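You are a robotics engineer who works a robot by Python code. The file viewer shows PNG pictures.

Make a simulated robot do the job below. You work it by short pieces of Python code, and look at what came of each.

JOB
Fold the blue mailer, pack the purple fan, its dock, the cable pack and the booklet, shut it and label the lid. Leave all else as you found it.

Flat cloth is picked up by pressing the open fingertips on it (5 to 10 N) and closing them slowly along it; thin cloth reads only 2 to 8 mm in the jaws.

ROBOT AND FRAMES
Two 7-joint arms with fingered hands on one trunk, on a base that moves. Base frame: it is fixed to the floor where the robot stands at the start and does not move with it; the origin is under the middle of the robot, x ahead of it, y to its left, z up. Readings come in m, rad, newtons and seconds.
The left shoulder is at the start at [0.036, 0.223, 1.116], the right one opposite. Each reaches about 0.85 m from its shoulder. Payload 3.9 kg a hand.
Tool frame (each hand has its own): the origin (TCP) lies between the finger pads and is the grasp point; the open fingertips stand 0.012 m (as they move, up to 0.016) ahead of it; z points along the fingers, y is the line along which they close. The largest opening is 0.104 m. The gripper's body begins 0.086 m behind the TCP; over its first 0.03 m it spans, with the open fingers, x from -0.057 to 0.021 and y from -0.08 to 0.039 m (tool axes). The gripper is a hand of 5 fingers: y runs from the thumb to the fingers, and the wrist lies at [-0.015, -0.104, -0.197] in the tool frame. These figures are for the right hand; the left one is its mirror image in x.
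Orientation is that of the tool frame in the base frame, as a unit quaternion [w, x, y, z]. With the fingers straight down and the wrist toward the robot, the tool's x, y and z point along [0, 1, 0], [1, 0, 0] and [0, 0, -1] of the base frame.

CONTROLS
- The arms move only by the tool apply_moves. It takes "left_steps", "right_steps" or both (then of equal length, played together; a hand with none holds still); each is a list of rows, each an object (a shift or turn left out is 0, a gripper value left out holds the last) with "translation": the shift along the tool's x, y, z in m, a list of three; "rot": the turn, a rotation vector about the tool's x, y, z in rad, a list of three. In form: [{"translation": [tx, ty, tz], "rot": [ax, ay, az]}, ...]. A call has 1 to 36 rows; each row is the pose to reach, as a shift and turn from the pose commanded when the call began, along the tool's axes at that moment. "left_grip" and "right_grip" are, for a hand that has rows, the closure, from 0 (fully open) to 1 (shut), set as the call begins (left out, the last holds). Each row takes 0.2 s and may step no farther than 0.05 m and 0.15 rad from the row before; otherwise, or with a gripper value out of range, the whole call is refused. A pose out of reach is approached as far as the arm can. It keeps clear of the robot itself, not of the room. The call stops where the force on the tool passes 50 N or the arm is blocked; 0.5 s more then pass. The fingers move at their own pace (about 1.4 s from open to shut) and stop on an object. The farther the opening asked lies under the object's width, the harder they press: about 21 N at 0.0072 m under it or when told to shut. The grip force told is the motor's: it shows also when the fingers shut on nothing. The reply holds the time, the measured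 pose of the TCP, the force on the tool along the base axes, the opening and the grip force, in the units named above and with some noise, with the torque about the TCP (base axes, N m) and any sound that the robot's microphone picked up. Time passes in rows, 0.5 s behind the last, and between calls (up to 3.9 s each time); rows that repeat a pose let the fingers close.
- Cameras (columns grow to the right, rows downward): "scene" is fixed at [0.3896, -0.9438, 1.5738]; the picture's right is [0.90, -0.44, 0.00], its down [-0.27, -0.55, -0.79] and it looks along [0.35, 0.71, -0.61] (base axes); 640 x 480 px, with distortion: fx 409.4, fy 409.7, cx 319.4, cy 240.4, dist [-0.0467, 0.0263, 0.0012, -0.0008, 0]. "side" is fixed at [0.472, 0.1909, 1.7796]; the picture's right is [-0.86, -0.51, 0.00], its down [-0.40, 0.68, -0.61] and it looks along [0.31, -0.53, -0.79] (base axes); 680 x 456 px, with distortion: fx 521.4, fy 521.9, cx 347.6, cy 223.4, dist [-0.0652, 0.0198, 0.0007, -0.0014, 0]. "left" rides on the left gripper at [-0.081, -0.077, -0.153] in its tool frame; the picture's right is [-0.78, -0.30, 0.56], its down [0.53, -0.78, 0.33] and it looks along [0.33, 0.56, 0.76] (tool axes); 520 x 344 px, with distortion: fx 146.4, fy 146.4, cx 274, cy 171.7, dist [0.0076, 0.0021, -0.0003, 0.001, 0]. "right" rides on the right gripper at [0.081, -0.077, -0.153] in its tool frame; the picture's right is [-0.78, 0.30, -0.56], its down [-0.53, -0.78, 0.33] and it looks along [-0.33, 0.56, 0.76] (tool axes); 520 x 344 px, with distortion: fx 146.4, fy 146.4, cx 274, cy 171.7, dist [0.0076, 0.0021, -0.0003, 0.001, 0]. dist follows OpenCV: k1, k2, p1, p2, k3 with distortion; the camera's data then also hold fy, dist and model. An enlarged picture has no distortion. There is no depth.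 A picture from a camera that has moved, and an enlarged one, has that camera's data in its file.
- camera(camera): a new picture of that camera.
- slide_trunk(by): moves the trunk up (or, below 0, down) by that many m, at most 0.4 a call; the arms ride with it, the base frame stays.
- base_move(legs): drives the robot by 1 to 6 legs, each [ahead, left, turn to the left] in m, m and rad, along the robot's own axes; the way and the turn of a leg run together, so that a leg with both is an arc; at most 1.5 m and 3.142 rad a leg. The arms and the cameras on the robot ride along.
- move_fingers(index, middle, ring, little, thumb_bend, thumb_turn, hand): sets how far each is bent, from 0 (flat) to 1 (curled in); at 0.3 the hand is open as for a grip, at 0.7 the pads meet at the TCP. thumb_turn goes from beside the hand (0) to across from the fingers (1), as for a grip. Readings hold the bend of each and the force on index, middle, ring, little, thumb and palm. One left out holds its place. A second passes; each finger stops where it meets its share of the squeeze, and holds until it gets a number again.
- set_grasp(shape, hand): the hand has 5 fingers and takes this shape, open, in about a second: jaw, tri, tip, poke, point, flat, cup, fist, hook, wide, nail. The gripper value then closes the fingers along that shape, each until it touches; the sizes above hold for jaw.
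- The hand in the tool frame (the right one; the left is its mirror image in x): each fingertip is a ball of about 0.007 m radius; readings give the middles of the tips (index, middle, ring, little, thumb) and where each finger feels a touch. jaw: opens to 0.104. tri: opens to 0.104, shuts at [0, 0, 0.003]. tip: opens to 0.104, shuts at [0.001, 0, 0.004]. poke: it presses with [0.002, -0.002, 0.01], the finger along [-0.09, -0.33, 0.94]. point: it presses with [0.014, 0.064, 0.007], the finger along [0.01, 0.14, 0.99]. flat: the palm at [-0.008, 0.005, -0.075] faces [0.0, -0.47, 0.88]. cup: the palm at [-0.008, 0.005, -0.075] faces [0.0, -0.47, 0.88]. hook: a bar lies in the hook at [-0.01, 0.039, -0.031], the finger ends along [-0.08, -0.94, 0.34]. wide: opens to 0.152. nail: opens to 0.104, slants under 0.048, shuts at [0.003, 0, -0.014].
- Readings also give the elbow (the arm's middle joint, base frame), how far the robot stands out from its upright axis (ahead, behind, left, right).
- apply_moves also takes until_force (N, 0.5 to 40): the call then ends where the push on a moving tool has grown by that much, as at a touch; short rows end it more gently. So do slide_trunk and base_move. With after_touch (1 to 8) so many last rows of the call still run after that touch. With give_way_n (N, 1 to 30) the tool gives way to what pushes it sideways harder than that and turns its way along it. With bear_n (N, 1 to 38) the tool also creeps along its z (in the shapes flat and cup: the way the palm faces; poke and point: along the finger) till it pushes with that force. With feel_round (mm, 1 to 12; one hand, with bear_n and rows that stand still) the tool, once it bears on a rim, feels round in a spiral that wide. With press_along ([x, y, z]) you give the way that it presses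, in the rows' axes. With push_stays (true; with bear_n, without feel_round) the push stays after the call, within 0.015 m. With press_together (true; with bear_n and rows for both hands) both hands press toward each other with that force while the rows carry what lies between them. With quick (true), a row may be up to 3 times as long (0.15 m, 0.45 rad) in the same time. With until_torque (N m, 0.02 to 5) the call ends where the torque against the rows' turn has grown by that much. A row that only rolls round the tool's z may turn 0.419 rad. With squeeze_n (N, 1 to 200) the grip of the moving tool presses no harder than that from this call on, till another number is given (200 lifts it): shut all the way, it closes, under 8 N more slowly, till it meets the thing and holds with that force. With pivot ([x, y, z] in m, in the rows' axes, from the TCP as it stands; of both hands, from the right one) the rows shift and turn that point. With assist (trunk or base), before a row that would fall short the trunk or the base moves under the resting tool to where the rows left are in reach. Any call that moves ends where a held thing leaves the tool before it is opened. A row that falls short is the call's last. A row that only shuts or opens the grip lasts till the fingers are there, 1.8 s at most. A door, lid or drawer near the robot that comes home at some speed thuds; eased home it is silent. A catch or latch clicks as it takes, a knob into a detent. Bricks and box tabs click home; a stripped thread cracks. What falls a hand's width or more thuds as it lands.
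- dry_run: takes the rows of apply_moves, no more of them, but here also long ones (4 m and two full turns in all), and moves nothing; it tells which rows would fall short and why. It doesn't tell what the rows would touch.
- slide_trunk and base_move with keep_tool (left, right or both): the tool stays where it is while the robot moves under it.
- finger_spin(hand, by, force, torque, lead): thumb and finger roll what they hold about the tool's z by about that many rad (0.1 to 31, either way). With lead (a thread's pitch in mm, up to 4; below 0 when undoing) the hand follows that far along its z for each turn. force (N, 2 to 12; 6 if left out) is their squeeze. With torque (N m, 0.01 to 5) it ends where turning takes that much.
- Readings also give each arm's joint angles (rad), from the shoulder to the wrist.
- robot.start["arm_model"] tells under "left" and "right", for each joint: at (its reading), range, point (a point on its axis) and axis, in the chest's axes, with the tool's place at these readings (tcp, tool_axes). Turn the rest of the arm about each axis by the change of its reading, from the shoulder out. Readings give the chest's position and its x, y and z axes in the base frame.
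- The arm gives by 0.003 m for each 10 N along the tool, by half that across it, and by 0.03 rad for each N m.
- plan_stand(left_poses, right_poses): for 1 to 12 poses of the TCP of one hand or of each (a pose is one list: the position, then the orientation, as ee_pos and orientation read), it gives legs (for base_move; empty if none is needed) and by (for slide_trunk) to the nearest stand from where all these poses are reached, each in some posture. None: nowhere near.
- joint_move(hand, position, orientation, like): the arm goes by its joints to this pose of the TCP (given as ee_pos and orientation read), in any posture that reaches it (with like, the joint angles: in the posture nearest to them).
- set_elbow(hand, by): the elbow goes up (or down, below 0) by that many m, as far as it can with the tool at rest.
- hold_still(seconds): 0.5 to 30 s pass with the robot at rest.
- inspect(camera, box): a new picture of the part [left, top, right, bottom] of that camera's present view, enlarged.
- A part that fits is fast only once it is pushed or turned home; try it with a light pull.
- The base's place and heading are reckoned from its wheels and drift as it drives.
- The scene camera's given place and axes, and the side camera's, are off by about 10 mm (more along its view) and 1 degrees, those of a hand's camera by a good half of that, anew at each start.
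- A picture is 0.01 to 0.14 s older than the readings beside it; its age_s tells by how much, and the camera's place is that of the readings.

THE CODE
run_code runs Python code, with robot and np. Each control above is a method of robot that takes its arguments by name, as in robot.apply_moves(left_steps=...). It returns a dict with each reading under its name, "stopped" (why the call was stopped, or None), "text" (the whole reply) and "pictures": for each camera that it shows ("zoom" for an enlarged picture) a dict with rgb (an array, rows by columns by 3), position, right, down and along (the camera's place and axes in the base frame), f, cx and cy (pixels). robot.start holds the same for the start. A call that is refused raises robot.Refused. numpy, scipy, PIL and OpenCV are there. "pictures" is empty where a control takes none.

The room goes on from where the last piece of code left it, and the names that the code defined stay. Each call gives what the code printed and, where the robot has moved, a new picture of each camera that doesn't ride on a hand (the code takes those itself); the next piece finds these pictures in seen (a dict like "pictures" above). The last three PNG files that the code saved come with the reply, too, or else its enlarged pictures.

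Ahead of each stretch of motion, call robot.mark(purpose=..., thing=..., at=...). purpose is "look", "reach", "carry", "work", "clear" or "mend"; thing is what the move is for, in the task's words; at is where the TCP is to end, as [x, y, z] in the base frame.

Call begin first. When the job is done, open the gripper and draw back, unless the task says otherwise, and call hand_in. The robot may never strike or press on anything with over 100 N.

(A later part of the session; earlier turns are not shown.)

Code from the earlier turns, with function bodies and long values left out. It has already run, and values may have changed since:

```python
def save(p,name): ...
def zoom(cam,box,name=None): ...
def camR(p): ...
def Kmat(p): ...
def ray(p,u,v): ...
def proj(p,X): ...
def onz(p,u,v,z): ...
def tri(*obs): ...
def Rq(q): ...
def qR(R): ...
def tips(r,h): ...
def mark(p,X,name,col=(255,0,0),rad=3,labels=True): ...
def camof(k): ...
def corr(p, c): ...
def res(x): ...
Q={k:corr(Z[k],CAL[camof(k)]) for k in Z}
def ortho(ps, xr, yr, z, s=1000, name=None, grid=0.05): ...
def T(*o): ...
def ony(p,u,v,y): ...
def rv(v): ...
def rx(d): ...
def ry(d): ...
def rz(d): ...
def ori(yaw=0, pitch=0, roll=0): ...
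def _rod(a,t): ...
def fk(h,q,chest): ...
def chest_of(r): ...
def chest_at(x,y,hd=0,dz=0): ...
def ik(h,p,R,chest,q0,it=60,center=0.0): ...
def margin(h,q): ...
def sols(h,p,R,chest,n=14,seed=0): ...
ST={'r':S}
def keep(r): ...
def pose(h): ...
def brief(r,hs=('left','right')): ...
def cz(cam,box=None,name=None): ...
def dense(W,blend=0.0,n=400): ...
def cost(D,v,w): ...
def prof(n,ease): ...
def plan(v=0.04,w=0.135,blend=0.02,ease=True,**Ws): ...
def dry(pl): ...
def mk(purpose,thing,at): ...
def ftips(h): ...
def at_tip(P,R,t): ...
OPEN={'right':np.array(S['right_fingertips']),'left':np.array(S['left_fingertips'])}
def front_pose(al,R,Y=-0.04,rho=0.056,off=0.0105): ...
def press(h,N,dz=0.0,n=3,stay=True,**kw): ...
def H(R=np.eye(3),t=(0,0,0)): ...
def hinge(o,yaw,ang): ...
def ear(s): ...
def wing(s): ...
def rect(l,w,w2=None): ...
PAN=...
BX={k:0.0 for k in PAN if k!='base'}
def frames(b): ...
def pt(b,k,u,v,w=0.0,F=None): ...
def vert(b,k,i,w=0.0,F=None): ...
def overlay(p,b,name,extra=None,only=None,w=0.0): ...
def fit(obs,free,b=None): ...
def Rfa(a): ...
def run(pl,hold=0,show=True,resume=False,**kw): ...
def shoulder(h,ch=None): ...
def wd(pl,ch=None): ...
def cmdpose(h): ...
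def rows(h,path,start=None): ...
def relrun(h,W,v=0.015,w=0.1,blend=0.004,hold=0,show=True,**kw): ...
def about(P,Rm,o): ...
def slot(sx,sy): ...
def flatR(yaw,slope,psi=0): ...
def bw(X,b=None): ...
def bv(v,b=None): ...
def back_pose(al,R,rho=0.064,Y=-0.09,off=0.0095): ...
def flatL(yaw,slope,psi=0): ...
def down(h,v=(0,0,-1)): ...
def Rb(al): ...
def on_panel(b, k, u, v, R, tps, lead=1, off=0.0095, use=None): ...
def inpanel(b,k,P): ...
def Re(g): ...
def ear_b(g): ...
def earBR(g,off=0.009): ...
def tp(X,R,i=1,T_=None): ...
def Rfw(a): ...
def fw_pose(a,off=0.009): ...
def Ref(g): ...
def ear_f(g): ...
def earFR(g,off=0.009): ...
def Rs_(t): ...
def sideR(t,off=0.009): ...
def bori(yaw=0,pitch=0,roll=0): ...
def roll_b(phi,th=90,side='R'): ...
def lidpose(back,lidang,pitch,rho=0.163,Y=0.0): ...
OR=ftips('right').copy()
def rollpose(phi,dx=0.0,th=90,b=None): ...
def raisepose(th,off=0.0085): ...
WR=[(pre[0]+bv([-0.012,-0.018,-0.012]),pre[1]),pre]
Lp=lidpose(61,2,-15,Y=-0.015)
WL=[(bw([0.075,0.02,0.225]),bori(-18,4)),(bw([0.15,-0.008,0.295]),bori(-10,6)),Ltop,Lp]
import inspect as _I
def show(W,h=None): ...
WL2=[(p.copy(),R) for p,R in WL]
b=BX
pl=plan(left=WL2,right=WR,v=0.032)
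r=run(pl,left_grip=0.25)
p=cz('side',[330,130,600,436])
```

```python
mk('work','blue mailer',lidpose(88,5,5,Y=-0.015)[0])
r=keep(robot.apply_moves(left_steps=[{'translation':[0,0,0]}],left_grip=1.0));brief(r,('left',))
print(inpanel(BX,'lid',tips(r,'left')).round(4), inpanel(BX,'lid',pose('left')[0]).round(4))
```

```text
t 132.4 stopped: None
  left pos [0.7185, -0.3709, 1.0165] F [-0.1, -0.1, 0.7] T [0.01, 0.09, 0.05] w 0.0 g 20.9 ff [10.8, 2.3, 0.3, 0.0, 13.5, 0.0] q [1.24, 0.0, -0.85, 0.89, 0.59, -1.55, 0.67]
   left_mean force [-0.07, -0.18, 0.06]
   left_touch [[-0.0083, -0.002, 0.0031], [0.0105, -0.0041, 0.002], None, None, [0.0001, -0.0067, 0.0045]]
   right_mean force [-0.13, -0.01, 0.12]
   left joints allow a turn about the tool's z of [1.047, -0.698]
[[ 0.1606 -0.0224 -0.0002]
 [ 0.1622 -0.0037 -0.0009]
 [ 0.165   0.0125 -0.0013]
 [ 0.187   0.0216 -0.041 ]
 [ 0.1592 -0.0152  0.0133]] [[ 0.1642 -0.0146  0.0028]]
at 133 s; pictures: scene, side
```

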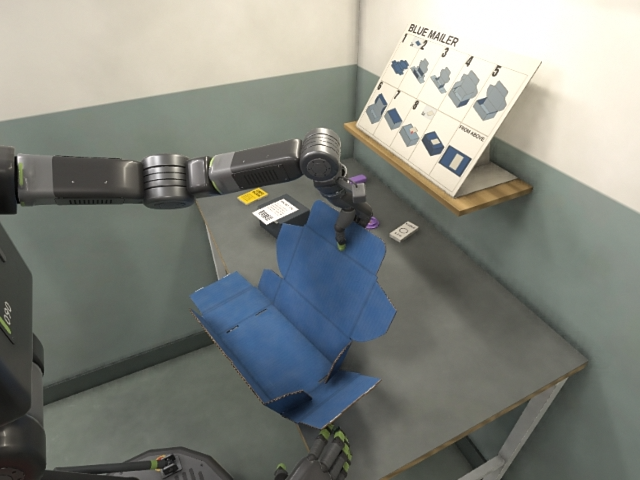

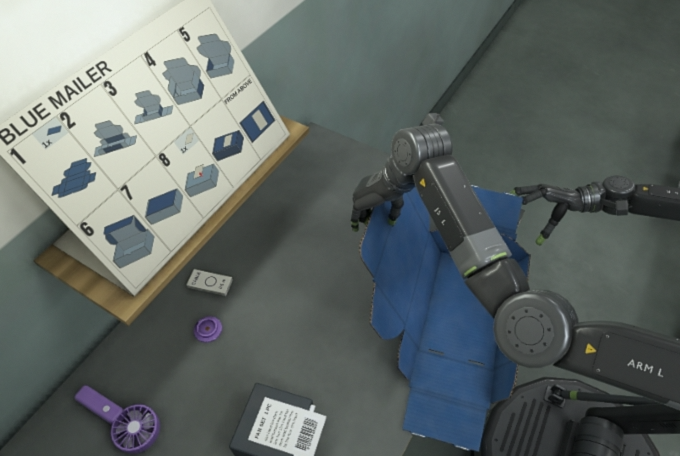

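```python
W=[lidpose(np.interp(s,[0,1],[61,88]),np.interp(s,[0,1],[2.5,5]),np.interp(s,[0,1],[-15,5]),rho=np.interp(s,[0,0.5,1],[0.164,0.162,0.1595]),Y=-0.015) for s in np.linspace(0.15,1,7)]
pl=plan(left=W,v=0.02,w=0.08,blend=0.005);dry(pl)
r=run(pl)
p=cz('scene',[160,140,440,440]); Q['s_a']=p; overlay(p,dict(BX,back=88,lid=5),'a_scene.png',extra=np.r_[tips(r,'left'),tips(r,'right')])
p=cz('side',[330,130,600,436]); Q['d_a']=p; overlay(p,dict(BX,back=88,lid=5),'a_side.png',extra=np.r_[tips(r,'left'),tips(r,'right')])
```

```text
8 rows: every row is in reach
left fingertips at the last pose, as now bent (base frame): [[0.609, -0.404, 1.034], [0.606, -0.389, 1.035], [0.602, -0.373, 1.038], [0.641, -0.352, 1.054], [0.596, -0.402, 1.034]]
t 137.0 stopped: None
  left pos [0.6043, -0.4006, 1.044] F [0.5, 2.2, 8.4] T [0.08, 0.03, -0.01] w 0.0 g 21.2 ff [13.3, 5.6, 2.6, 0.0, 21.0, 0.1] q [1.09, 0.25, -1.1, 1.79, 0.42, -1.75, 1.18]
  right pos [0.497, -0.6452, 0.8482] F [0.5, -0.5, -0.2] T [0.0, -0.05, -0.04] w 0.0969 g 0.0 ff [0.0, 0.1, 0.1, 0.1, 0.1, 0.0] q [-0.37, 0.49, 0.02, 1.72, -0.96, 0.47, 1.98]
   left_touch [[-0.0054, -0.0026, 0.0032], [0.009, -0.0042, 0.0035], [0.0263, -0.0059, 0.0002], None, [-0.0006, -0.0065, 0.0032]]
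   left joints allow a turn about the tool's z of [3.665, -2.094]
  err left [-1.2 -1.   5.5] mm [-0.3 -0.3  0.3] deg
at 139 s; pictures: scene, side, a_scene.png, a_side.png
```

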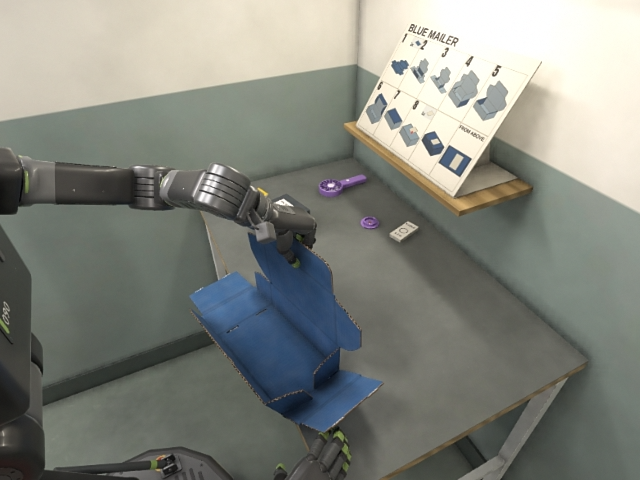

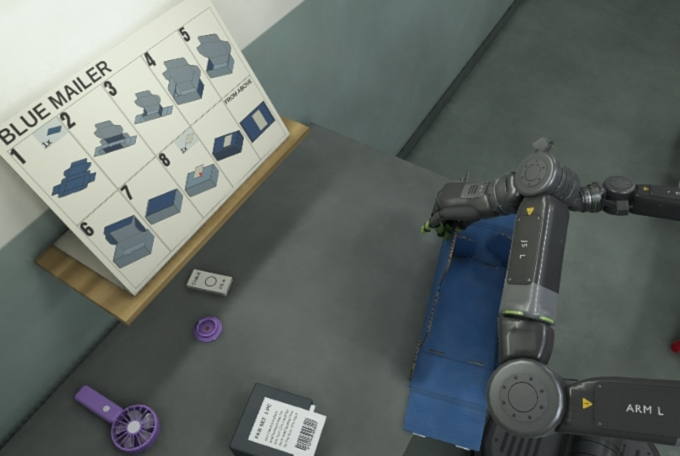

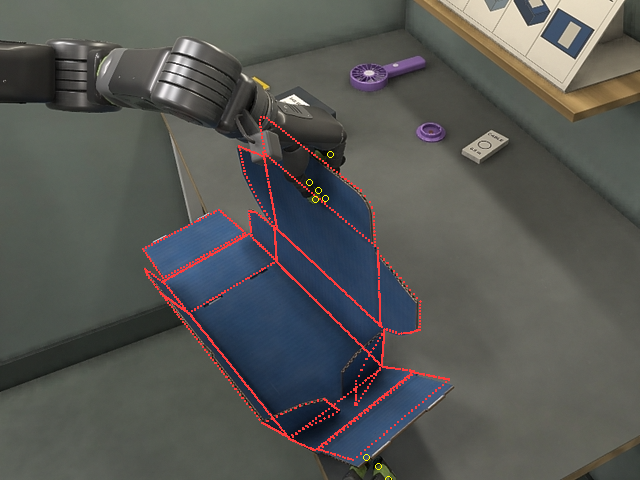

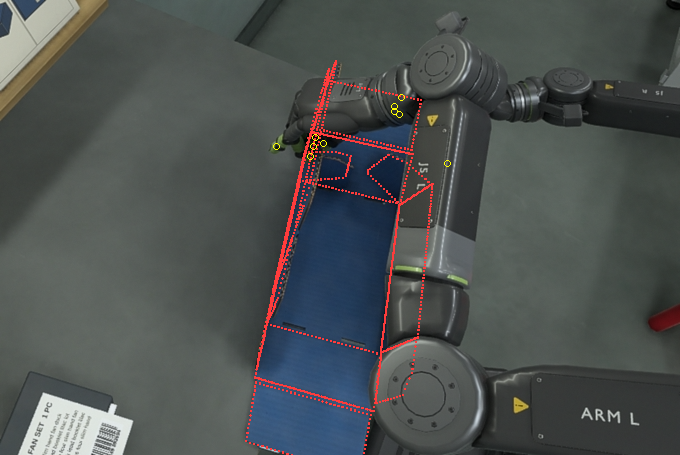

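```python
BX.update(back=88,lid=5,eBR=80,oR=42)
p=cz('scene',[240,320,400,440]); Q['s_b']=p; overlay(p,BX,'a_scene.png',extra=np.r_[tips(r,'right')])
p=cz('right'); Q['r_b']=p; overlay(p,BX,'a_right.png',extra=np.r_[tips(r,'right')])
p=cz('left'); Q['l_b']=p; overlay(p,BX,'a_left.png',extra=np.r_[tips(r,'left')])
for th in (42,55,70,80,90):
    p_,R_=raisepose(th);tt=p_+OR@R_.T
    print(th,inpanel(BX,'base',tt).round(3).tolist())
for ph in (0,30,60,90,100,120,140):
    p_,R_=rollpose(ph);tt=p_+OR@R_.T
    print('roll',ph,inpanel(BX,'base',tt).round(3).tolist())
```

```text
42 [[-0.044, -0.229, 0.081], [-0.039, -0.243, 0.074], [-0.038, -0.258, 0.067], [-0.048, -0.281, 0.067], [-0.138, -0.209, 0.016]]
55 [[-0.044, -0.208, 0.102], [-0.039, -0.222, 0.095], [-0.038, -0.237, 0.088], [-0.049, -0.26, 0.089], [-0.137, -0.187, 0.036]]
70 [[-0.044, -0.178, 0.12], [-0.04, -0.193, 0.113], [-0.039, -0.209, 0.107], [-0.051, -0.231, 0.109], [-0.136, -0.156, 0.052]]
80 [[-0.044, -0.157, 0.128], [-0.04, -0.172, 0.121], [-0.04, -0.188, 0.115], [-0.052, -0.209, 0.117], [-0.135, -0.134, 0.059]]
90 [[-0.044, -0.134, 0.131], [-0.041, -0.149, 0.125], [-0.041, -0.165, 0.119], [-0.054, -0.186, 0.122], [-0.134, -0.11, 0.062]]
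roll 0 [[0.001, -0.134, 0.131], [0.005, -0.149, 0.125], [0.004, -0.165, 0.119], [-0.008, -0.186, 0.122], [-0.088, -0.11, 0.062]]
roll 30 [[0.006, -0.105, 0.133], [0.011, -0.121, 0.129], [0.012, -0.138, 0.126], [0.001, -0.159, 0.132], [-0.088, -0.099, 0.066]]
roll 60 [[0.013, -0.078, 0.118], [0.019, -0.094, 0.117], [0.021, -0.11, 0.117], [0.014, -0.131, 0.128], [-0.089, -0.096, 0.064]]
roll 90 [[0.016, -0.052, 0.09], [0.024, -0.067, 0.092], [0.029, -0.083, 0.095], [0.026, -0.1, 0.113], [-0.089, -0.094, 0.061]]
roll 100 [[0.017, -0.049, 0.077], [0.025, -0.063, 0.08], [0.03, -0.079, 0.085], [0.028, -0.094, 0.104], [-0.088, -0.094, 0.057]]
roll 120 [[0.018, -0.047, 0.052], [0.026, -0.061, 0.056], [0.032, -0.075, 0.064], [0.032, -0.087, 0.086], [-0.088, -0.094, 0.05]]
roll 140 [[0.019, -0.054, 0.029], [0.027, -0.067, 0.035], [0.033, -0.08, 0.045], [0.035, -0.087, 0.068], [-0.089, -0.096, 0.043]]
at 142 s; pictures: a_scene.png, a_right.png, a_left.png
```

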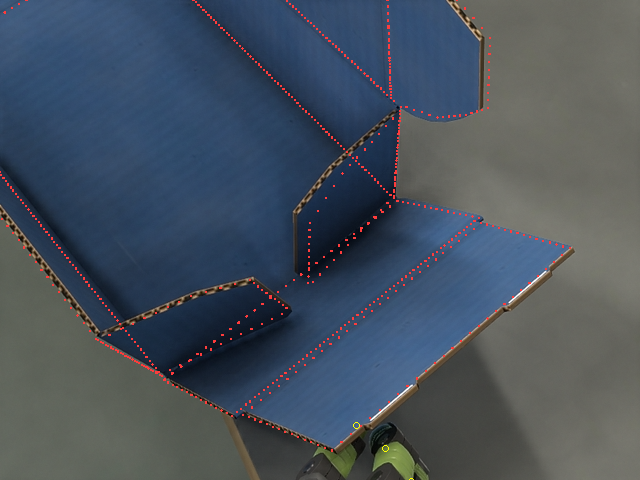

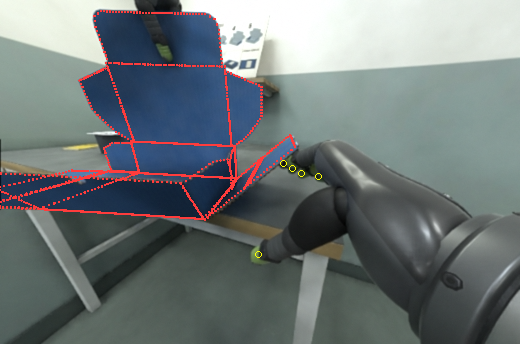

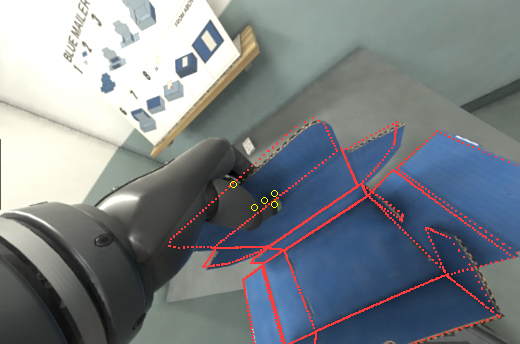

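```python
r=press('left',9,n=2,press_along=down('left'))
W=[raisepose(t) for t in (44,52,60,68,76,83,88)]
pl=plan(right=W,v=0.02,w=0.1,blend=0.006);dry(pl)
mk('work','blue mailer',W[-1][0])
r=run(pl)
b=dict(BX,oR=88,eBR=90,eFR=90)
p=cz('scene',[200,260,400,410]); Q['s_b']=p; overlay(p,b,'a_scene.png',extra=np.r_[tips(r,'right')])
p=cz('right'); Q['r_b']=p; overlay(p,b,'a_right.png',extra=np.r_[tips(r,'right')])
p=cz('left'); Q['l_b']=p; overlay(p,b,'a_left.png',extra=np.r_[tips(r,'right')])
```

```text
t 144.7 stopped: None
  left pos [0.6042, -0.4005, 1.0436] F [-1.1, 3.3, 7.8] T [0.03, 0.03, -0.07] w 0.0 g 20.7 ff [14.7, 5.0, 2.1, 0.0, 21.2, 0.0] q [1.09, 0.25, -1.1, 1.78, 0.42, -1.75, 1.18]
   left_mean force [-0.72, 3.28, 8.05]
   left_still pressing with 9
   left_touch [[-0.007, -0.0022, 0.0035], [0.0099, -0.0044, 0.0037], [0.0278, -0.0055, -0.0003], None, [0.0006, -0.0064, 0.0028]]
   right_mean force [-0.08, -0.12, -0.47]
   left joints allow a turn about the tool's z of [3.665, -2.094]
7 rows: every row is in reach
right fingertips at the last pose, as now bent (base frame): [[0.523, -0.547, 0.933], [0.531, -0.561, 0.925], [0.534, -0.576, 0.921], [0.527, -0.6, 0.923], [0.431, -0.546, 0.863]]
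t 147.3 stopped: None
  left pos [0.6058, -0.3988, 1.0377] F [0.4, 8.0, 4.6] T [0.17, -0.05, -0.29] w 0.0 g 20.8 ff [9.8, 6.5, 9.8, 0.1, 23.6, 0.1] q [1.08, 0.26, -1.11, 1.79, 0.41, -1.74, 1.18]
  right pos [0.4754, -0.5545, 0.8971] F [-1.7, -7.1, -3.4] T [0.27, 0.15, -0.4] w 0.0961 g 0.1 ff [8.6, 0.1, 0.0, 0.0, 0.0, 0.1] q [-0.34, 0.69, -0.46, 2.09, -1.09, -0.29, 2.08]
   left_still pressing with 9
   left_touch [[-0.0065, -0.0049, 0.0026], [0.014, -0.0014, 0.0055], [0.0284, -0.0005, 0.0014], None, [0.0012, -0.0085, 0.0021]]
   right_touch [[0.0059, 0.0646, 0.0066], None, None, None, None]
   right joints allow a turn about the tool's z of [2.618, -4.538]
  err right [-1.9 -3.6 -1.4] mm [ 0.2  0.1 -1.1] deg
at 149 s; pictures: scene, side, a_scene.png, a_right.png, a_left.png
```

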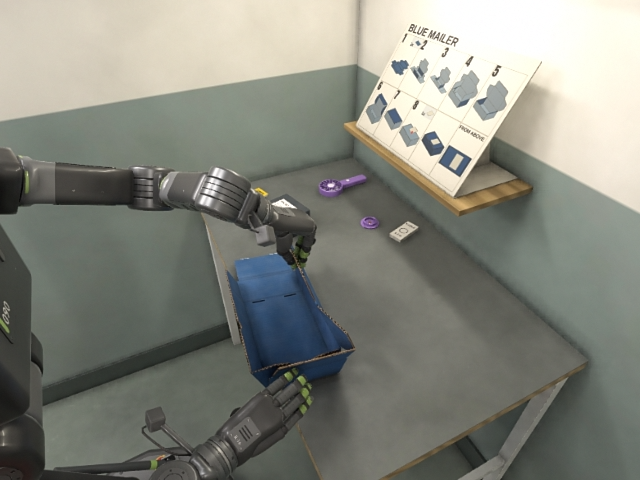

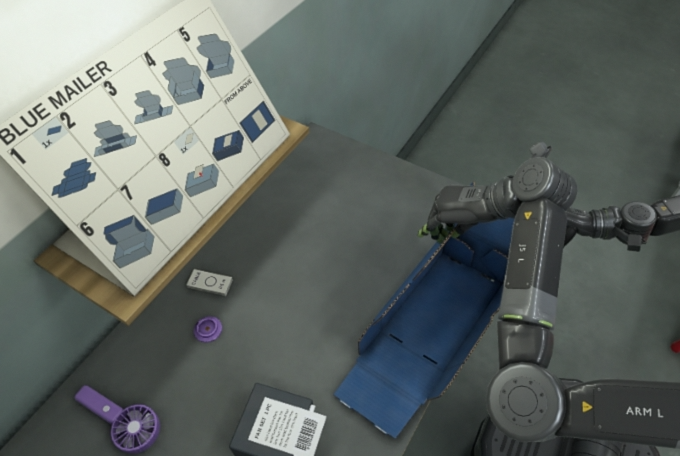

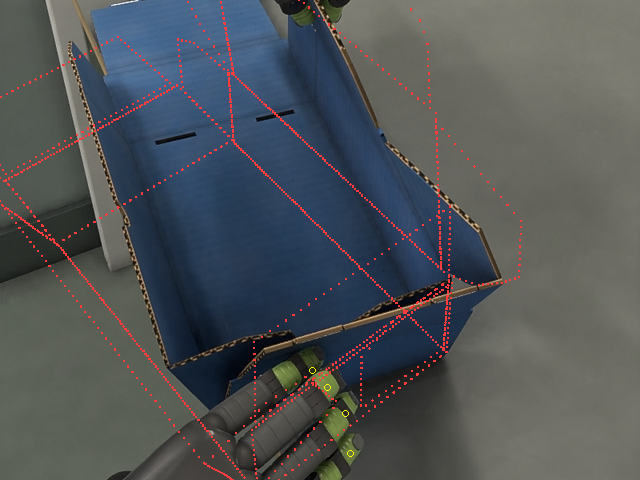

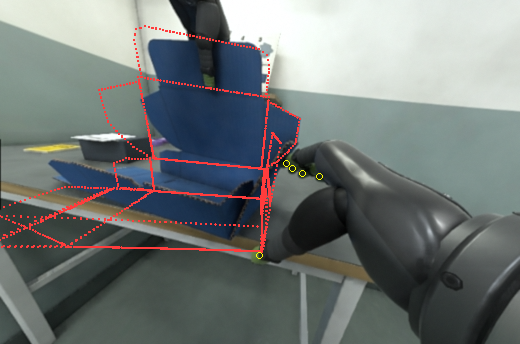

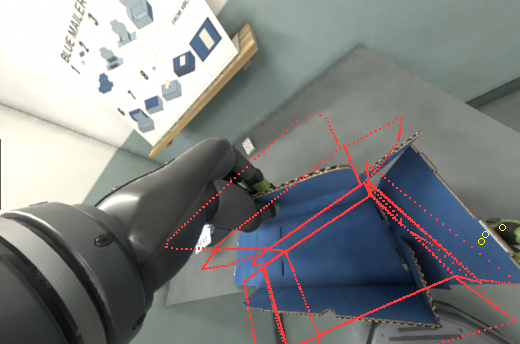

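```python
Q['s_c']=cz('scene',[200,235,380,400],'a_scene.png')
Q['d_c']=cz('side',[320,190,580,450],'a_side.png')
Q['r_c']=cz('right',[30,20,350,270],'a_right.png')
Q['l_c']=cz('left',[200,100,520,344])
print(Q['s_c']['rgb'].shape,Q['d_c']['rgb'].shape,Q['r_c']['rgb'].shape)
```

```text
(480, 640, 3) (455, 680, 3) (347, 520, 3)
at 154 s; pictures: a_scene.png, a_side.png, a_right.png
```

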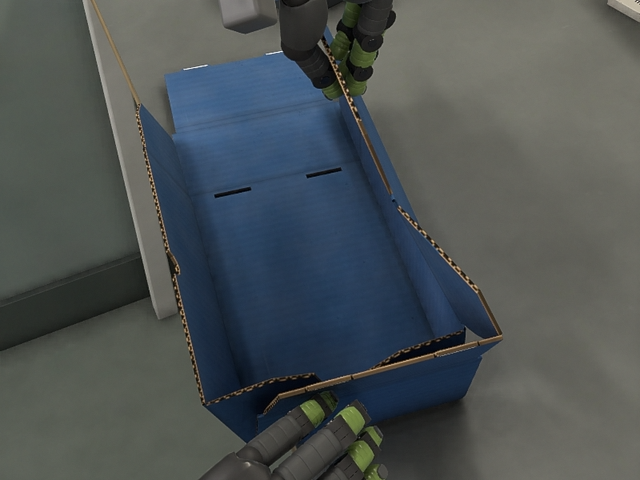

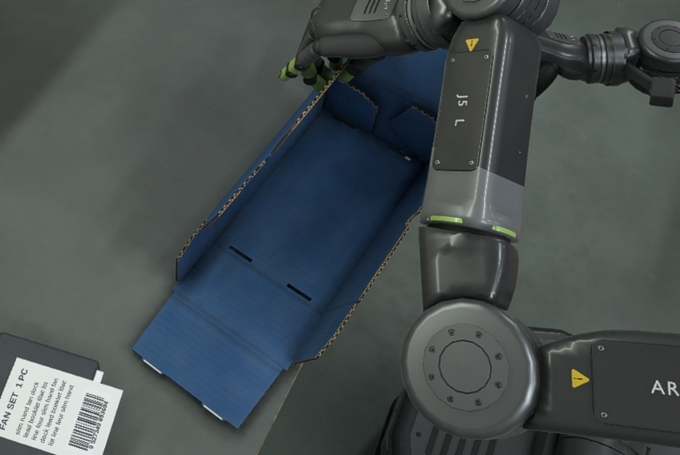

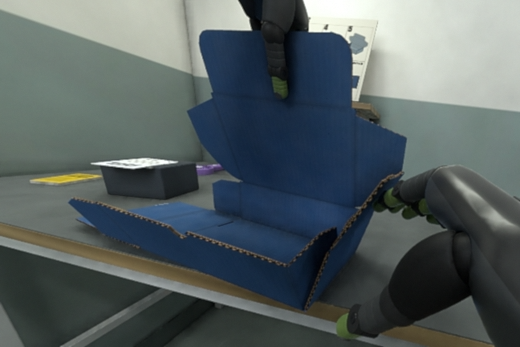

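```python
print(slot(1,1))
b0=dict(BX,yaw=-12,x=0.57,y=-0.35,oR=65,eBR=90,eFR=80,back=80,lid=15)
obs=[('d_c','iL',2,132,349),('d_c','iL',1,237,428),('s_c','iL',1,166,74),
('d_c','base',(0.0406,0.120),240,254.5),('d_c','base',(-0.0406,0.120),299.5,292),
('s_c','base',(0.0406,0.120),323.5,173),('s_c','base',(-0.0406,0.120),233,191.5),
('s_c','front',1,205,403),('s_c','front',2,178,272),('s_c','back',2,465,329),('s_c','base',2,462,397),
('s_c','iR',1,501,339),('s_c','iR',2,263,413),('s_c','oR',1,481,356),('s_c','lid',2,397,205),('s_c','wR',5,479,290)]
for o in obs:
    X=vert(b0,o[1],o[2]) if isinstance(o[2],int) else pt(b0,o[1],*o[2])
    print(o,proj(Q[o[0]],X).round())
```

```text
(0.0406, 0.1197)
('d_c', 'iL', 2, 132, 349) [[111. 353.]]
('d_c', 'iL', 1, 237, 428) [[208. 445.]]
('s_c', 'iL', 1, 166, 74) [[178.  64.]]
('d_c', 'base', (0.0406, 0.12), 240, 254.5) [[229. 267.]]
('d_c', 'base', (-0.0406, 0.12), 299.5, 292) [[284. 312.]]
('s_c', 'base', (0.0406, 0.12), 323.5, 173) [[321. 163.]]
('s_c', 'base', (-0.0406, 0.12), 233, 191.5) [[231. 180.]]
('s_c', 'front', 1, 205, 403) [[167. 381.]]
('s_c', 'front', 2, 178, 272) [[141. 134.]]
('s_c', 'back', 2, 465, 329) [[450. 315.]]
('s_c', 'base', 2, 462, 397) [[432. 385.]]
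('s_c', 'iR', 1, 501, 339) [[451. 343.]]
('s_c', 'iR', 2, 263, 413) [[223. 393.]]
('s_c', 'oR', 1, 481, 356) [[446. 365.]]
('s_c', 'lid', 2, 397, 205) [[430. 163.]]
('s_c', 'wR', 5, 479, 290) [[464. 278.]]
at 154 s; pictures: none, as the robot has not moved
```

```python
obs=[o for o in obs if o[:3]!=('s_c','front',2)]+[('s_c','front',(0.075,0),177,268)]
b=fit(obs,['x','y','yaw','front','back','lid','oR','sR','wR','oL'],b0)
overlay(Q['s_c'],b,'a_scene.png',extra=np.r_[tips(r,'right'),tips(r,'left')]);overlay(Q['d_c'],b,'a_side.png');overlay(Q['r_c'],b,'a_right.png')
print(inpanel(b,'lid',tips(r,'left')).round(4));print(inpanel(b,'iR',tips(r,'right')).round(4))
```

```text
{'x': 0.5752, 'y': -0.3727, 'yaw': -7.3, 'front': 70.2, 'back': 88.8, 'lid': 20.0, 'oR': 74.1, 'sR': -13.0, 'wR': -18.5, 'oL': 4.6} res mm [-1.8 -3.  -0.7  1.1 -1.2  1.3 -1.3  2.5 -3.3  5.3  1.1  3.8  1.4  7.5  2.7  3.5  0.9 -0.9  0.7 -1.  -4.8  2.6  4.5 -2.2 -2.8  1.3 -1.8 -3.9 -0.5 -0.5  0.1
  1.8]
[[ 0.1617 -0.0281 -0.0062]
 [ 0.1605 -0.0101 -0.0051]
 [ 0.1637  0.0058 -0.004 ]
 [ 0.171   0.0293 -0.0399]
 [ 0.1653 -0.0224  0.0054]]
[[ 0.0623 -0.0283 -0.0109]
 [ 0.0597 -0.022  -0.0218]
 [ 0.0621 -0.0169 -0.0377]
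 [ 0.0757 -0.0215 -0.0579]
 [ 0.0025 -0.1235 -0.0485]]
at 154 s; pictures: a_scene.png, a_side.png, a_right.png
```

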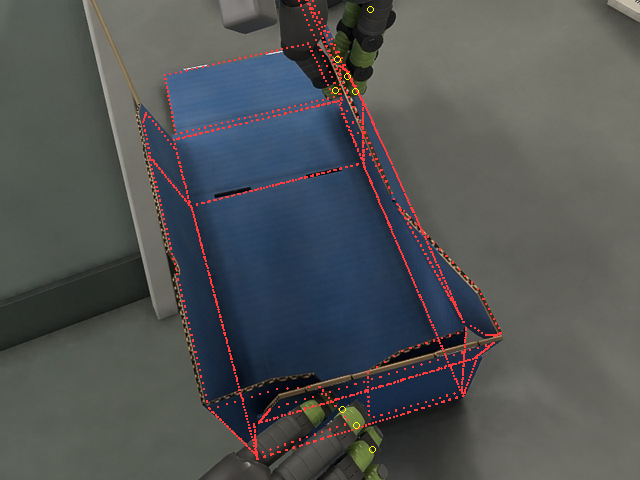

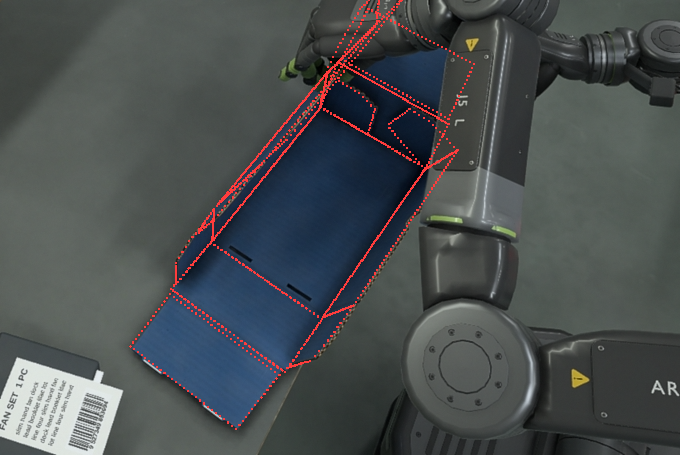

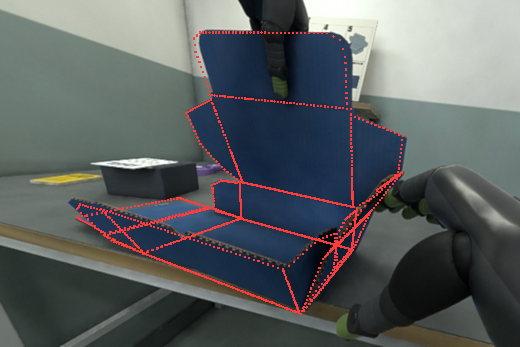

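```python
b=fit(obs,['x','y','z','tx','ty','yaw','front','back','lid','oR','sR','wR'],dict(b,oL=0))
Q['s_e']=cz('scene',[300,320,370,385],'a_scene.png')
Q['l_e']=cz('left',[330,110,520,260],'a_left.png')
Q['r_e']=cz('right',[200,80,330,230],'a_right.png')
```

```text
{'x': 0.5739, 'y': -0.3735, 'z': 0.808, 'tx': 1.1, 'ty': 0.8, 'yaw': -7.5, 'front': 69.8, 'back': 89.7, 'lid': 19.7, 'oR': 74.7, 'sR': -13.1, 'wR': -20.1} res mm [-1.  -2.6 -0.1  1.  -1.6  1.4  0.7 -1.6 -0.8  1.   0.2 -1.1 -0.2  1.6  1.4  2.2  0.2 -0.3 -0.3 -1.5 -3.2  3.   5.1 -3.1 -2.4  1.  -1.6 -2.1  1.1  1.2 -1.2
 -1.7]
at 157 s; pictures: a_scene.png, a_left.png, a_right.png
```

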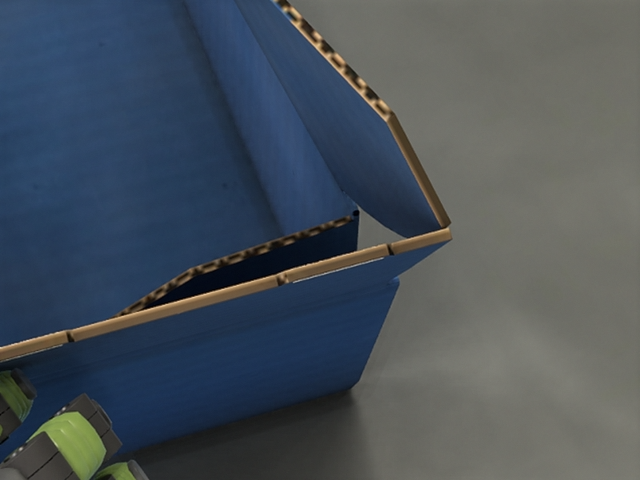

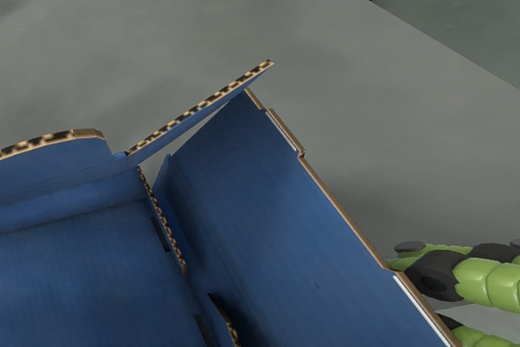

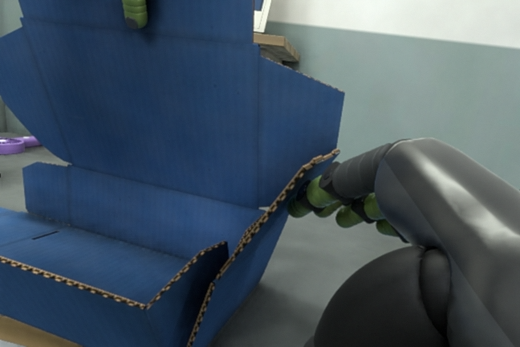

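```python
BJ=dict(b)
BX.update(x=0.5745,y=-0.373,z=0.8013,yaw=-7.4,front=69,back=79,lid=11,oR=64,sR=0,wR=0,eBR=90,eFR=80)
def lidpose2(back,lidang,pitch=None,rho=0.1630,Y=-0.021,yaw=-3,b=None):
    b=dict(b or BX,back=back,lid=lidang)
    return (pt(b,'lid',rho,Y,-0.004),bori(yaw,(back+lidang-88) if pitch is None else pitch))
Lt=lidpose2(78,11)
pL,RL=pose('left');pR,RR=pose('right')
print(inpanel(BX,'base',Lt[0]),Lt[0],inpanel(BX,'base',pL))
# right: off the wall along its normal, then to the raise pose in the new frame
def raise2(th,off=0.0085,v=-0.035,u=0.046):
    R=bori(np.interp(th,[45,90],[13,6]),43,np.interp(th,[45,90],[36,30]))
    return on_panel(roll_b(0,th),'iR',u,v,R,OR,lead=0,use=[0,1,2,3],off=off)
Rt=raise2(62)
for P,R in ((pR,RR),Rt,raise2(75),raise2(90)): print(inpanel(BX,'base',P+OR@R.T).round(3).tolist())
n_=-frames(BX)['iR'][:3,2]
WRr=[(pR+0.010*n_,RR),Rt];WLl=[(pL+[0,0,0.001],RL),Lt]
pl=plan(left=WLl,right=WRr,v=0.015,w=0.07,blend=0.004)
# the left starts two rows later
pl={'left':[pl['left'][0]]*2+pl['left'],'right':pl['right']+[pl['right'][-1]]*2}
dry(pl)
for (P,R) in pl['right']: print(inpanel(dict(BX,oR=66),'iR',P+OR@R.T)[0].round(4))
W=[raise2(t) for t in (70,80,90)]+[rollpose(f) for f in (0,30,60,90,120,140)]
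dry(plan(right=W));wd(plan(right=W))
```

```text
[[ 0.1006 -0.021   0.2392]] [ 0.6715 -0.4068  1.0405] [[ 0.0344 -0.0216  0.2364]]
[[-0.03, -0.185, 0.129], [-0.021, -0.198, 0.123], [-0.016, -0.213, 0.117], [-0.021, -0.237, 0.12], [-0.123, -0.193, 0.06]]
[[-0.035, -0.195, 0.112], [-0.03, -0.209, 0.105], [-0.03, -0.225, 0.098], [-0.041, -0.247, 0.099], [-0.127, -0.173, 0.044]]
[[-0.035, -0.168, 0.124], [-0.031, -0.183, 0.118], [-0.031, -0.198, 0.112], [-0.043, -0.22, 0.113], [-0.126, -0.145, 0.056]]
[[-0.035, -0.134, 0.131], [-0.032, -0.149, 0.125], [-0.032, -0.165, 0.119], [-0.045, -0.186, 0.122], [-0.125, -0.11, 0.062]]
9 rows: every row is in reach
left fingertips at the last pose, as now bent (base frame): [[0.669, -0.411, 1.032], [0.676, -0.394, 1.031], [0.681, -0.377, 1.035], [0.72, -0.369, 1.048], [0.66, -0.402, 1.032]]
right fingertips at the last pose, as now bent (base frame): [[0.512, -0.559, 0.91], [0.519, -0.576, 0.905], [0.518, -0.591, 0.899], [0.504, -0.612, 0.9], [0.428, -0.528, 0.846]]
[ 0.0568 -0.0298 -0.007 ]
[ 0.055  -0.0302 -0.0123]
[ 0.0528 -0.0311 -0.0135]
[ 0.0505 -0.0321 -0.0147]
[ 0.0481 -0.0332 -0.016 ]
[ 0.0462 -0.0344 -0.017 ]
[ 0.0451 -0.035  -0.0176]
[ 0.0451 -0.035  -0.0176]
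[ 0.0451 -0.035  -0.0176]
15 rows: every row is in reach
right fingertips at the last pose, as now bent (base frame): [[0.583, -0.428, 0.83], [0.593, -0.442, 0.836], [0.598, -0.455, 0.845], [0.598, -0.463, 0.869], [0.476, -0.456, 0.844]]
right wrist dist [0.35 0.35 0.35 0.36 0.37 0.37 0.36 0.36 0.37 0.38 0.39 0.41 0.43 0.45 0.46]
at 160 s; pictures: scene, side
```

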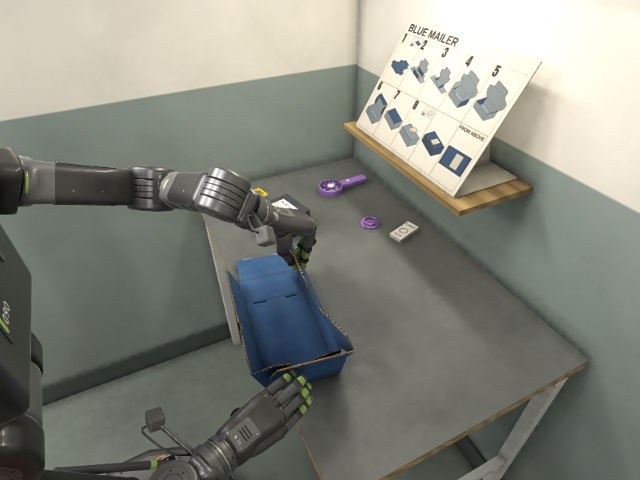

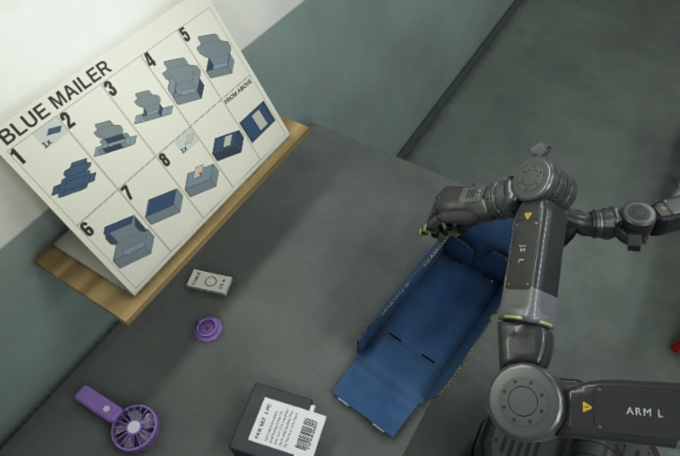

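```python
r=keep(robot.hold_still(seconds=0.5));brief(r)
pL,RL=pose('left');pR,RR=pose('right')
WRr=[(pR+0.010*n_,RR),Rt];WLl=[(pL+[0,0,0.001],RL),Lt]
pl=plan(left=WLl,right=WRr,v=0.015,w=0.07,blend=0.004)
pl={'left':[pl['left'][0]]*2+pl['left'],'right':pl['right']+[pl['right'][-1]]*2}
mk('mend','blue mailer',Lt[0])
r=run(pl)
Q['s_c']=cz('scene',[200,235,380,400]);Q['d_c']=cz('side',[320,190,580,450]);Q['r_c']=cz('right',[30,20,350,270])
b=dict(BX,back=78)
overlay(Q['s_c'],b,'a_scene.png',extra=np.r_[tips(r,'right'),tips(r,'left')]);overlay(Q['d_c'],b,'a_side.png');overlay(Q['r_c'],b,'a_right.png')
```

```text
t 162.2 stopped: None
  left pos [0.6038, -0.3969, 1.0351] F [-0.1, 7.6, 9.0] T [0.04, -0.03, -0.26] w 0.0 g 20.9 ff [12.1, 9.2, 4.2, 0.0, 24.1, 0.0] q [1.07, 0.26, -1.11, 1.79, 0.4, -1.73, 1.18]
  right pos [0.4752, -0.5523, 0.8985] F [-0.2, -5.1, -2.3] T [0.14, 0.08, -0.22] w 0.0941 g 0.1 ff [5.7, 0.0, 0.0, 0.0, 0.0, 0.1] q [-0.34, 0.69, -0.46, 2.09, -1.09, -0.28, 2.08]
   left_mean force [0.24, 8.64, 9.66]
   left_still pressing with 9
   left_touch [[-0.0053, -0.0054, 0.0036], [0.0132, 0.0001, 0.0073], [0.0275, 0.0024, -0.001], None, [-0.0002, -0.0072, 0.0025]]
   right_mean force [-0.28, -5.59, -2.12]
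   right_touch [[0.01, 0.0548, 0.0102], None, None, None, None]
t 164.9 stopped: None
  left pos [0.6735, -0.4053, 1.0406] F [-0.5, 0.1, -0.4] T [0.0, 0.03, -0.1] w 0.0 g 21.0 ff [12.1, 8.6, 0.1, 0.0, 20.5, 0.0] q [1.17, 0.22, -1.04, 1.45, 0.64, -1.44, 0.76]
  right pos [0.4716, -0.5497, 0.8804] F [0.4, -0.3, 0.1] T [0.0, -0.02, -0.02] w 0.095 g 0.1 ff [0.6, 0.0, 0.0, 0.0, 0.1, 0.0] q [-0.44, 0.41, -0.43, 2.06, -1.26, -0.44, 2.06]
   left_touch [[-0.0048, -0.0012, 0.0034], [0.0096, -0.0045, 0.0027], None, None, [-0.0034, -0.005, 0.0018]]
   right_touch [[0.0121, 0.0539, 0.005], None, None, None, None]
   left joints allow a turn about the tool's z of [1.745, -1.571]
   right joints allow a turn about the tool's z of [1.222, -2.793]
  err left [2.  1.5 0.1] mm [ 0.4  0.4 -0.3] deg
  err right [ 1.6 -0.8  0. ] mm [0.1 0.1 0.3] deg
at 167 s; pictures: scene, side, a_scene.png, a_side.png, a_right.png
```

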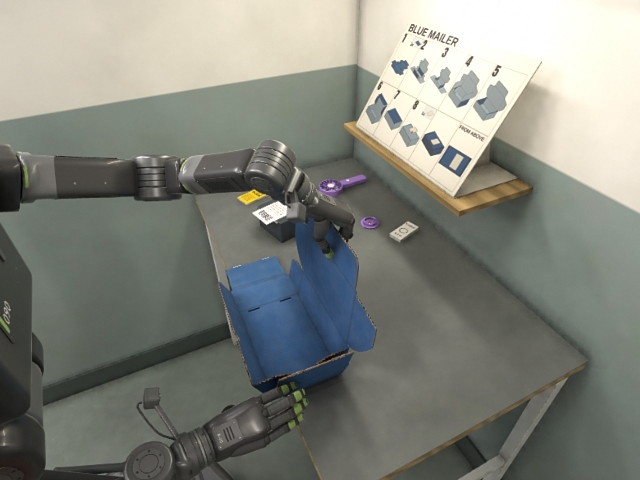

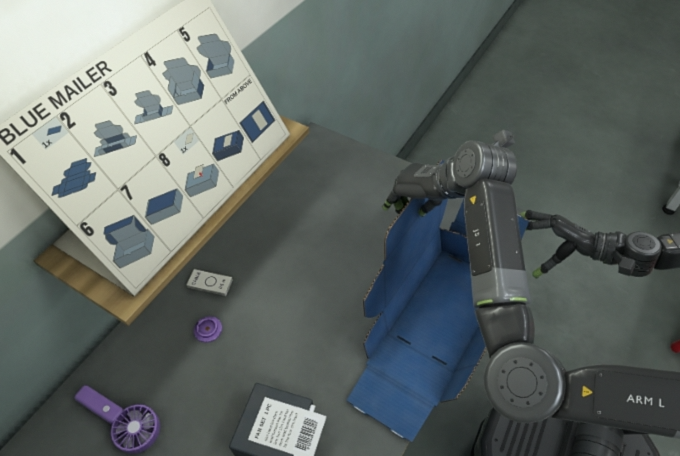

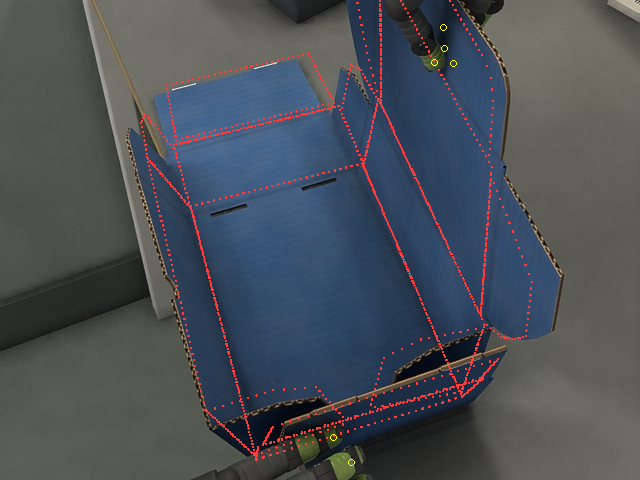

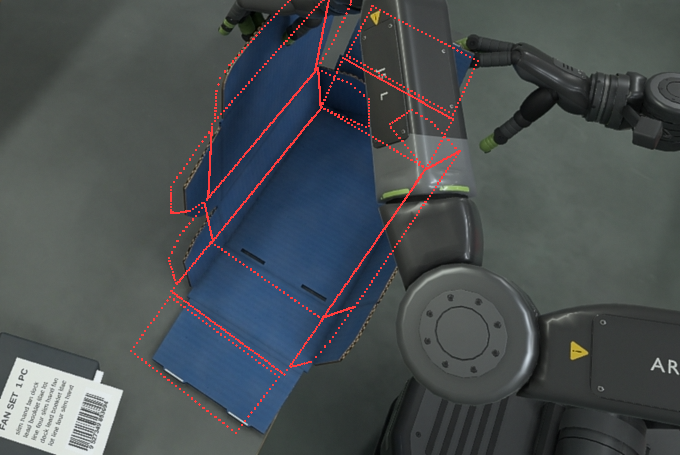

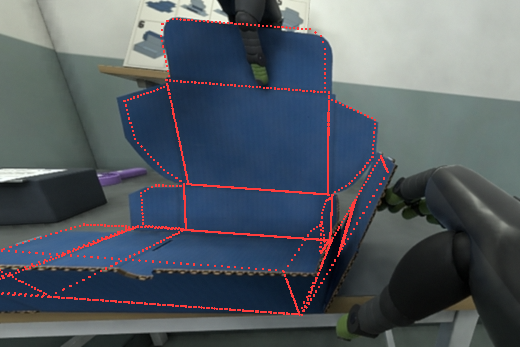

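```python
save(Q['s_c'],'a_scene.png');save(Q['d_c'],'a_side.png');save(Q['r_c'],'a_right.png')
```

```text
at 167 s; pictures: a_scene.png, a_side.png, a_right.png
```

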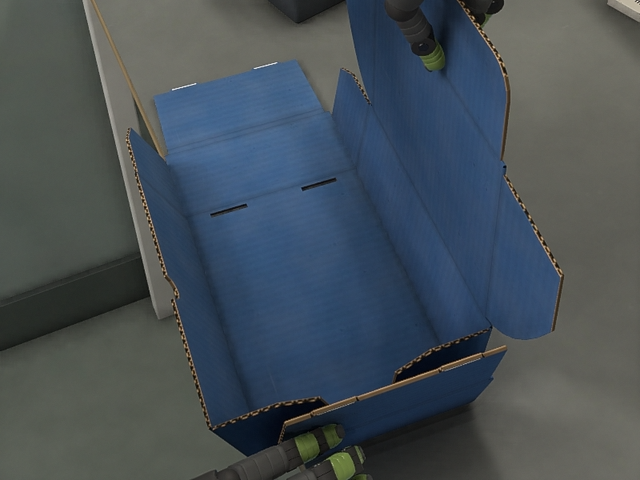

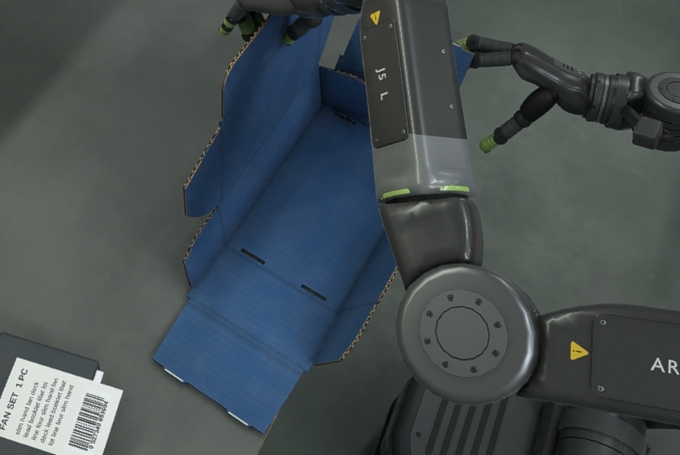

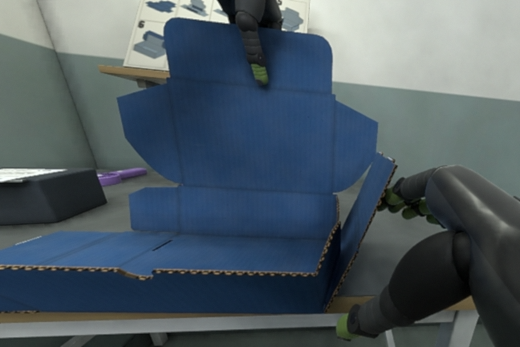

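```python
obs=[('d_c','iL',2,153,358),('d_c','iL',1,264,433),('s_c','iL',1,154,96),('s_c','iL',2,298,59),
('d_c','base',slot(1,1),253,256.5),('d_c','base',slot(-1,1),314,292),
('s_c','base',slot(1,1),318.5,184),('s_c','base',slot(-1,1),229,209.5),
('s_c','front',1,211,428),('s_c','back',2,491,327),('s_c','base',2,470,403),
('s_c','iR',1,506,348),('s_c','iR',2,285,423),('s_c','oR',1,492,378),('s_c','lid',2,504,170),('s_c','wR',5,561,274),('s_c','wR',4,555,331),
('d_c','wL',5,184,185),('d_c','wL',4,186,214),('d_c','lid',1,221,120),('s_c','eBR',4,426,352),('s_c','eBR',3,396,372),('s_c','eFR',3,322,398)]
b=fit(obs,['x','y','z','tx','ty','yaw','front','back','lid','oR','sR','wR','wL','eBR','eFR'],BX)
overlay(Q['s_c'],b,'a_scene.png',extra=np.r_[tips(r,'right'),tips(r,'left')]);overlay(Q['d_c'],b,'a_side.png');overlay(Q['r_c'],b,'a_right.png')
print(inpanel(b,'lid',tips(r,'left')).round(4));print(inpanel(b,'iR',tips(r,'right')).round(4));print(inpanel(b,'base',pose('left')[0]))
```

```text
{'x': 0.5689, 'y': -0.3842, 'z': 0.8055, 'tx': -0.1, 'ty': 0.3, 'yaw': -4.4, 'front': 67.3, 'back': 79.0, 'lid': 8.5, 'oR': 66.1, 'sR': 2.7, 'wR': -8.6, 'wL': 0.6, 'eBR': 85.8, 'eFR': 80.3} res mm [-4.5 -4.3 -5.2 -2.4 -5.2  1.1 -6.2  1.5 -1.4 -3.2 -2.4 -1.4 -2.4  1.5 -3.2  2.1 -0.1  0.  -0.7  0.7 -1.  -1.3  0.7 -0.8 -0.   0.5 -0.1  0.1 -0.1 -1.6  1.8
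  1.6 -0.7  0.6  0.3  1.6 -0.6 -0.9  0.1  1.3  2.4 -1.1 -1.9  0.9  0.1 -0. ]
[[ 0.1556 -0.0189 -0.007 ]
 [ 0.1572 -0.0035 -0.0074]
 [ 0.1623  0.0128 -0.0128]
 [ 0.1743  0.0241 -0.0507]
 [ 0.1569 -0.0147  0.0049]]
[[ 0.0344 -0.0408 -0.0092]
 [ 0.0337 -0.0351 -0.026 ]
 [ 0.0333 -0.0352 -0.043 ]
 [ 0.042  -0.0474 -0.0627]
 [-0.037  -0.1301 -0.0101]]
[[ 0.1048 -0.0133  0.2356]]
at 167 s; pictures: a_scene.png, a_side.png, a_right.png
```

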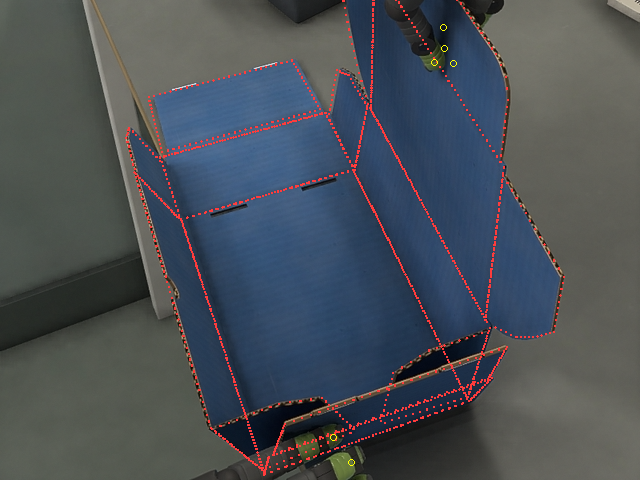

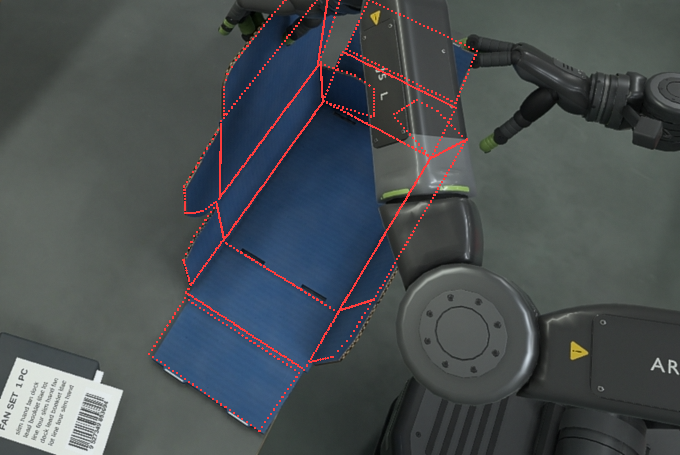

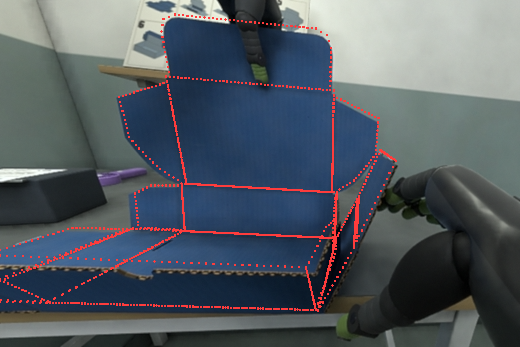

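```python
mk('mend','blue mailer',pose('left')[0]-[0,0,0.006])
r=press('left',4.5,n=5,press_along=down('left'))
Q['s_c']=cz('scene',[200,235,380,400]);Q['d_c']=cz('side',[320,190,580,450]);Q['r_c']=cz('right',[30,20,350,270])
save(Q['s_c'],'a_scene.png');save(Q['d_c'],'a_side.png');save(Q['r_c'],'a_right.png')
```

```text
t 168.8 stopped: None
  left pos [0.6739, -0.4058, 1.0396] F [0.5, -0.3, 6.1] T [0.02, 0.05, 0.1] w 0.0 g 20.9 ff [20.9, 7.4, 0.0, 0.0, 28.1, 0.0] q [1.16, 0.22, -1.05, 1.45, 0.63, -1.44, 0.76]
   left_mean force [0.67, -0.49, 3.45]
   left_still pressing with 4.5
   left_touch [[-0.0129, -0.0023, 0.0049], [0.0093, -0.0052, 0.0024], None, None, [-0.0035, -0.006, 0.003]]
   right_mean force [0.1, -0.14, -0.2]
   right_touch [[0.0115, 0.0571, 0.0043], None, None, None, None]
   left joints allow a turn about the tool's z of [1.745, -1.571]
at 170 s; pictures: scene, side, a_scene.png, a_side.png, a_right.png
```

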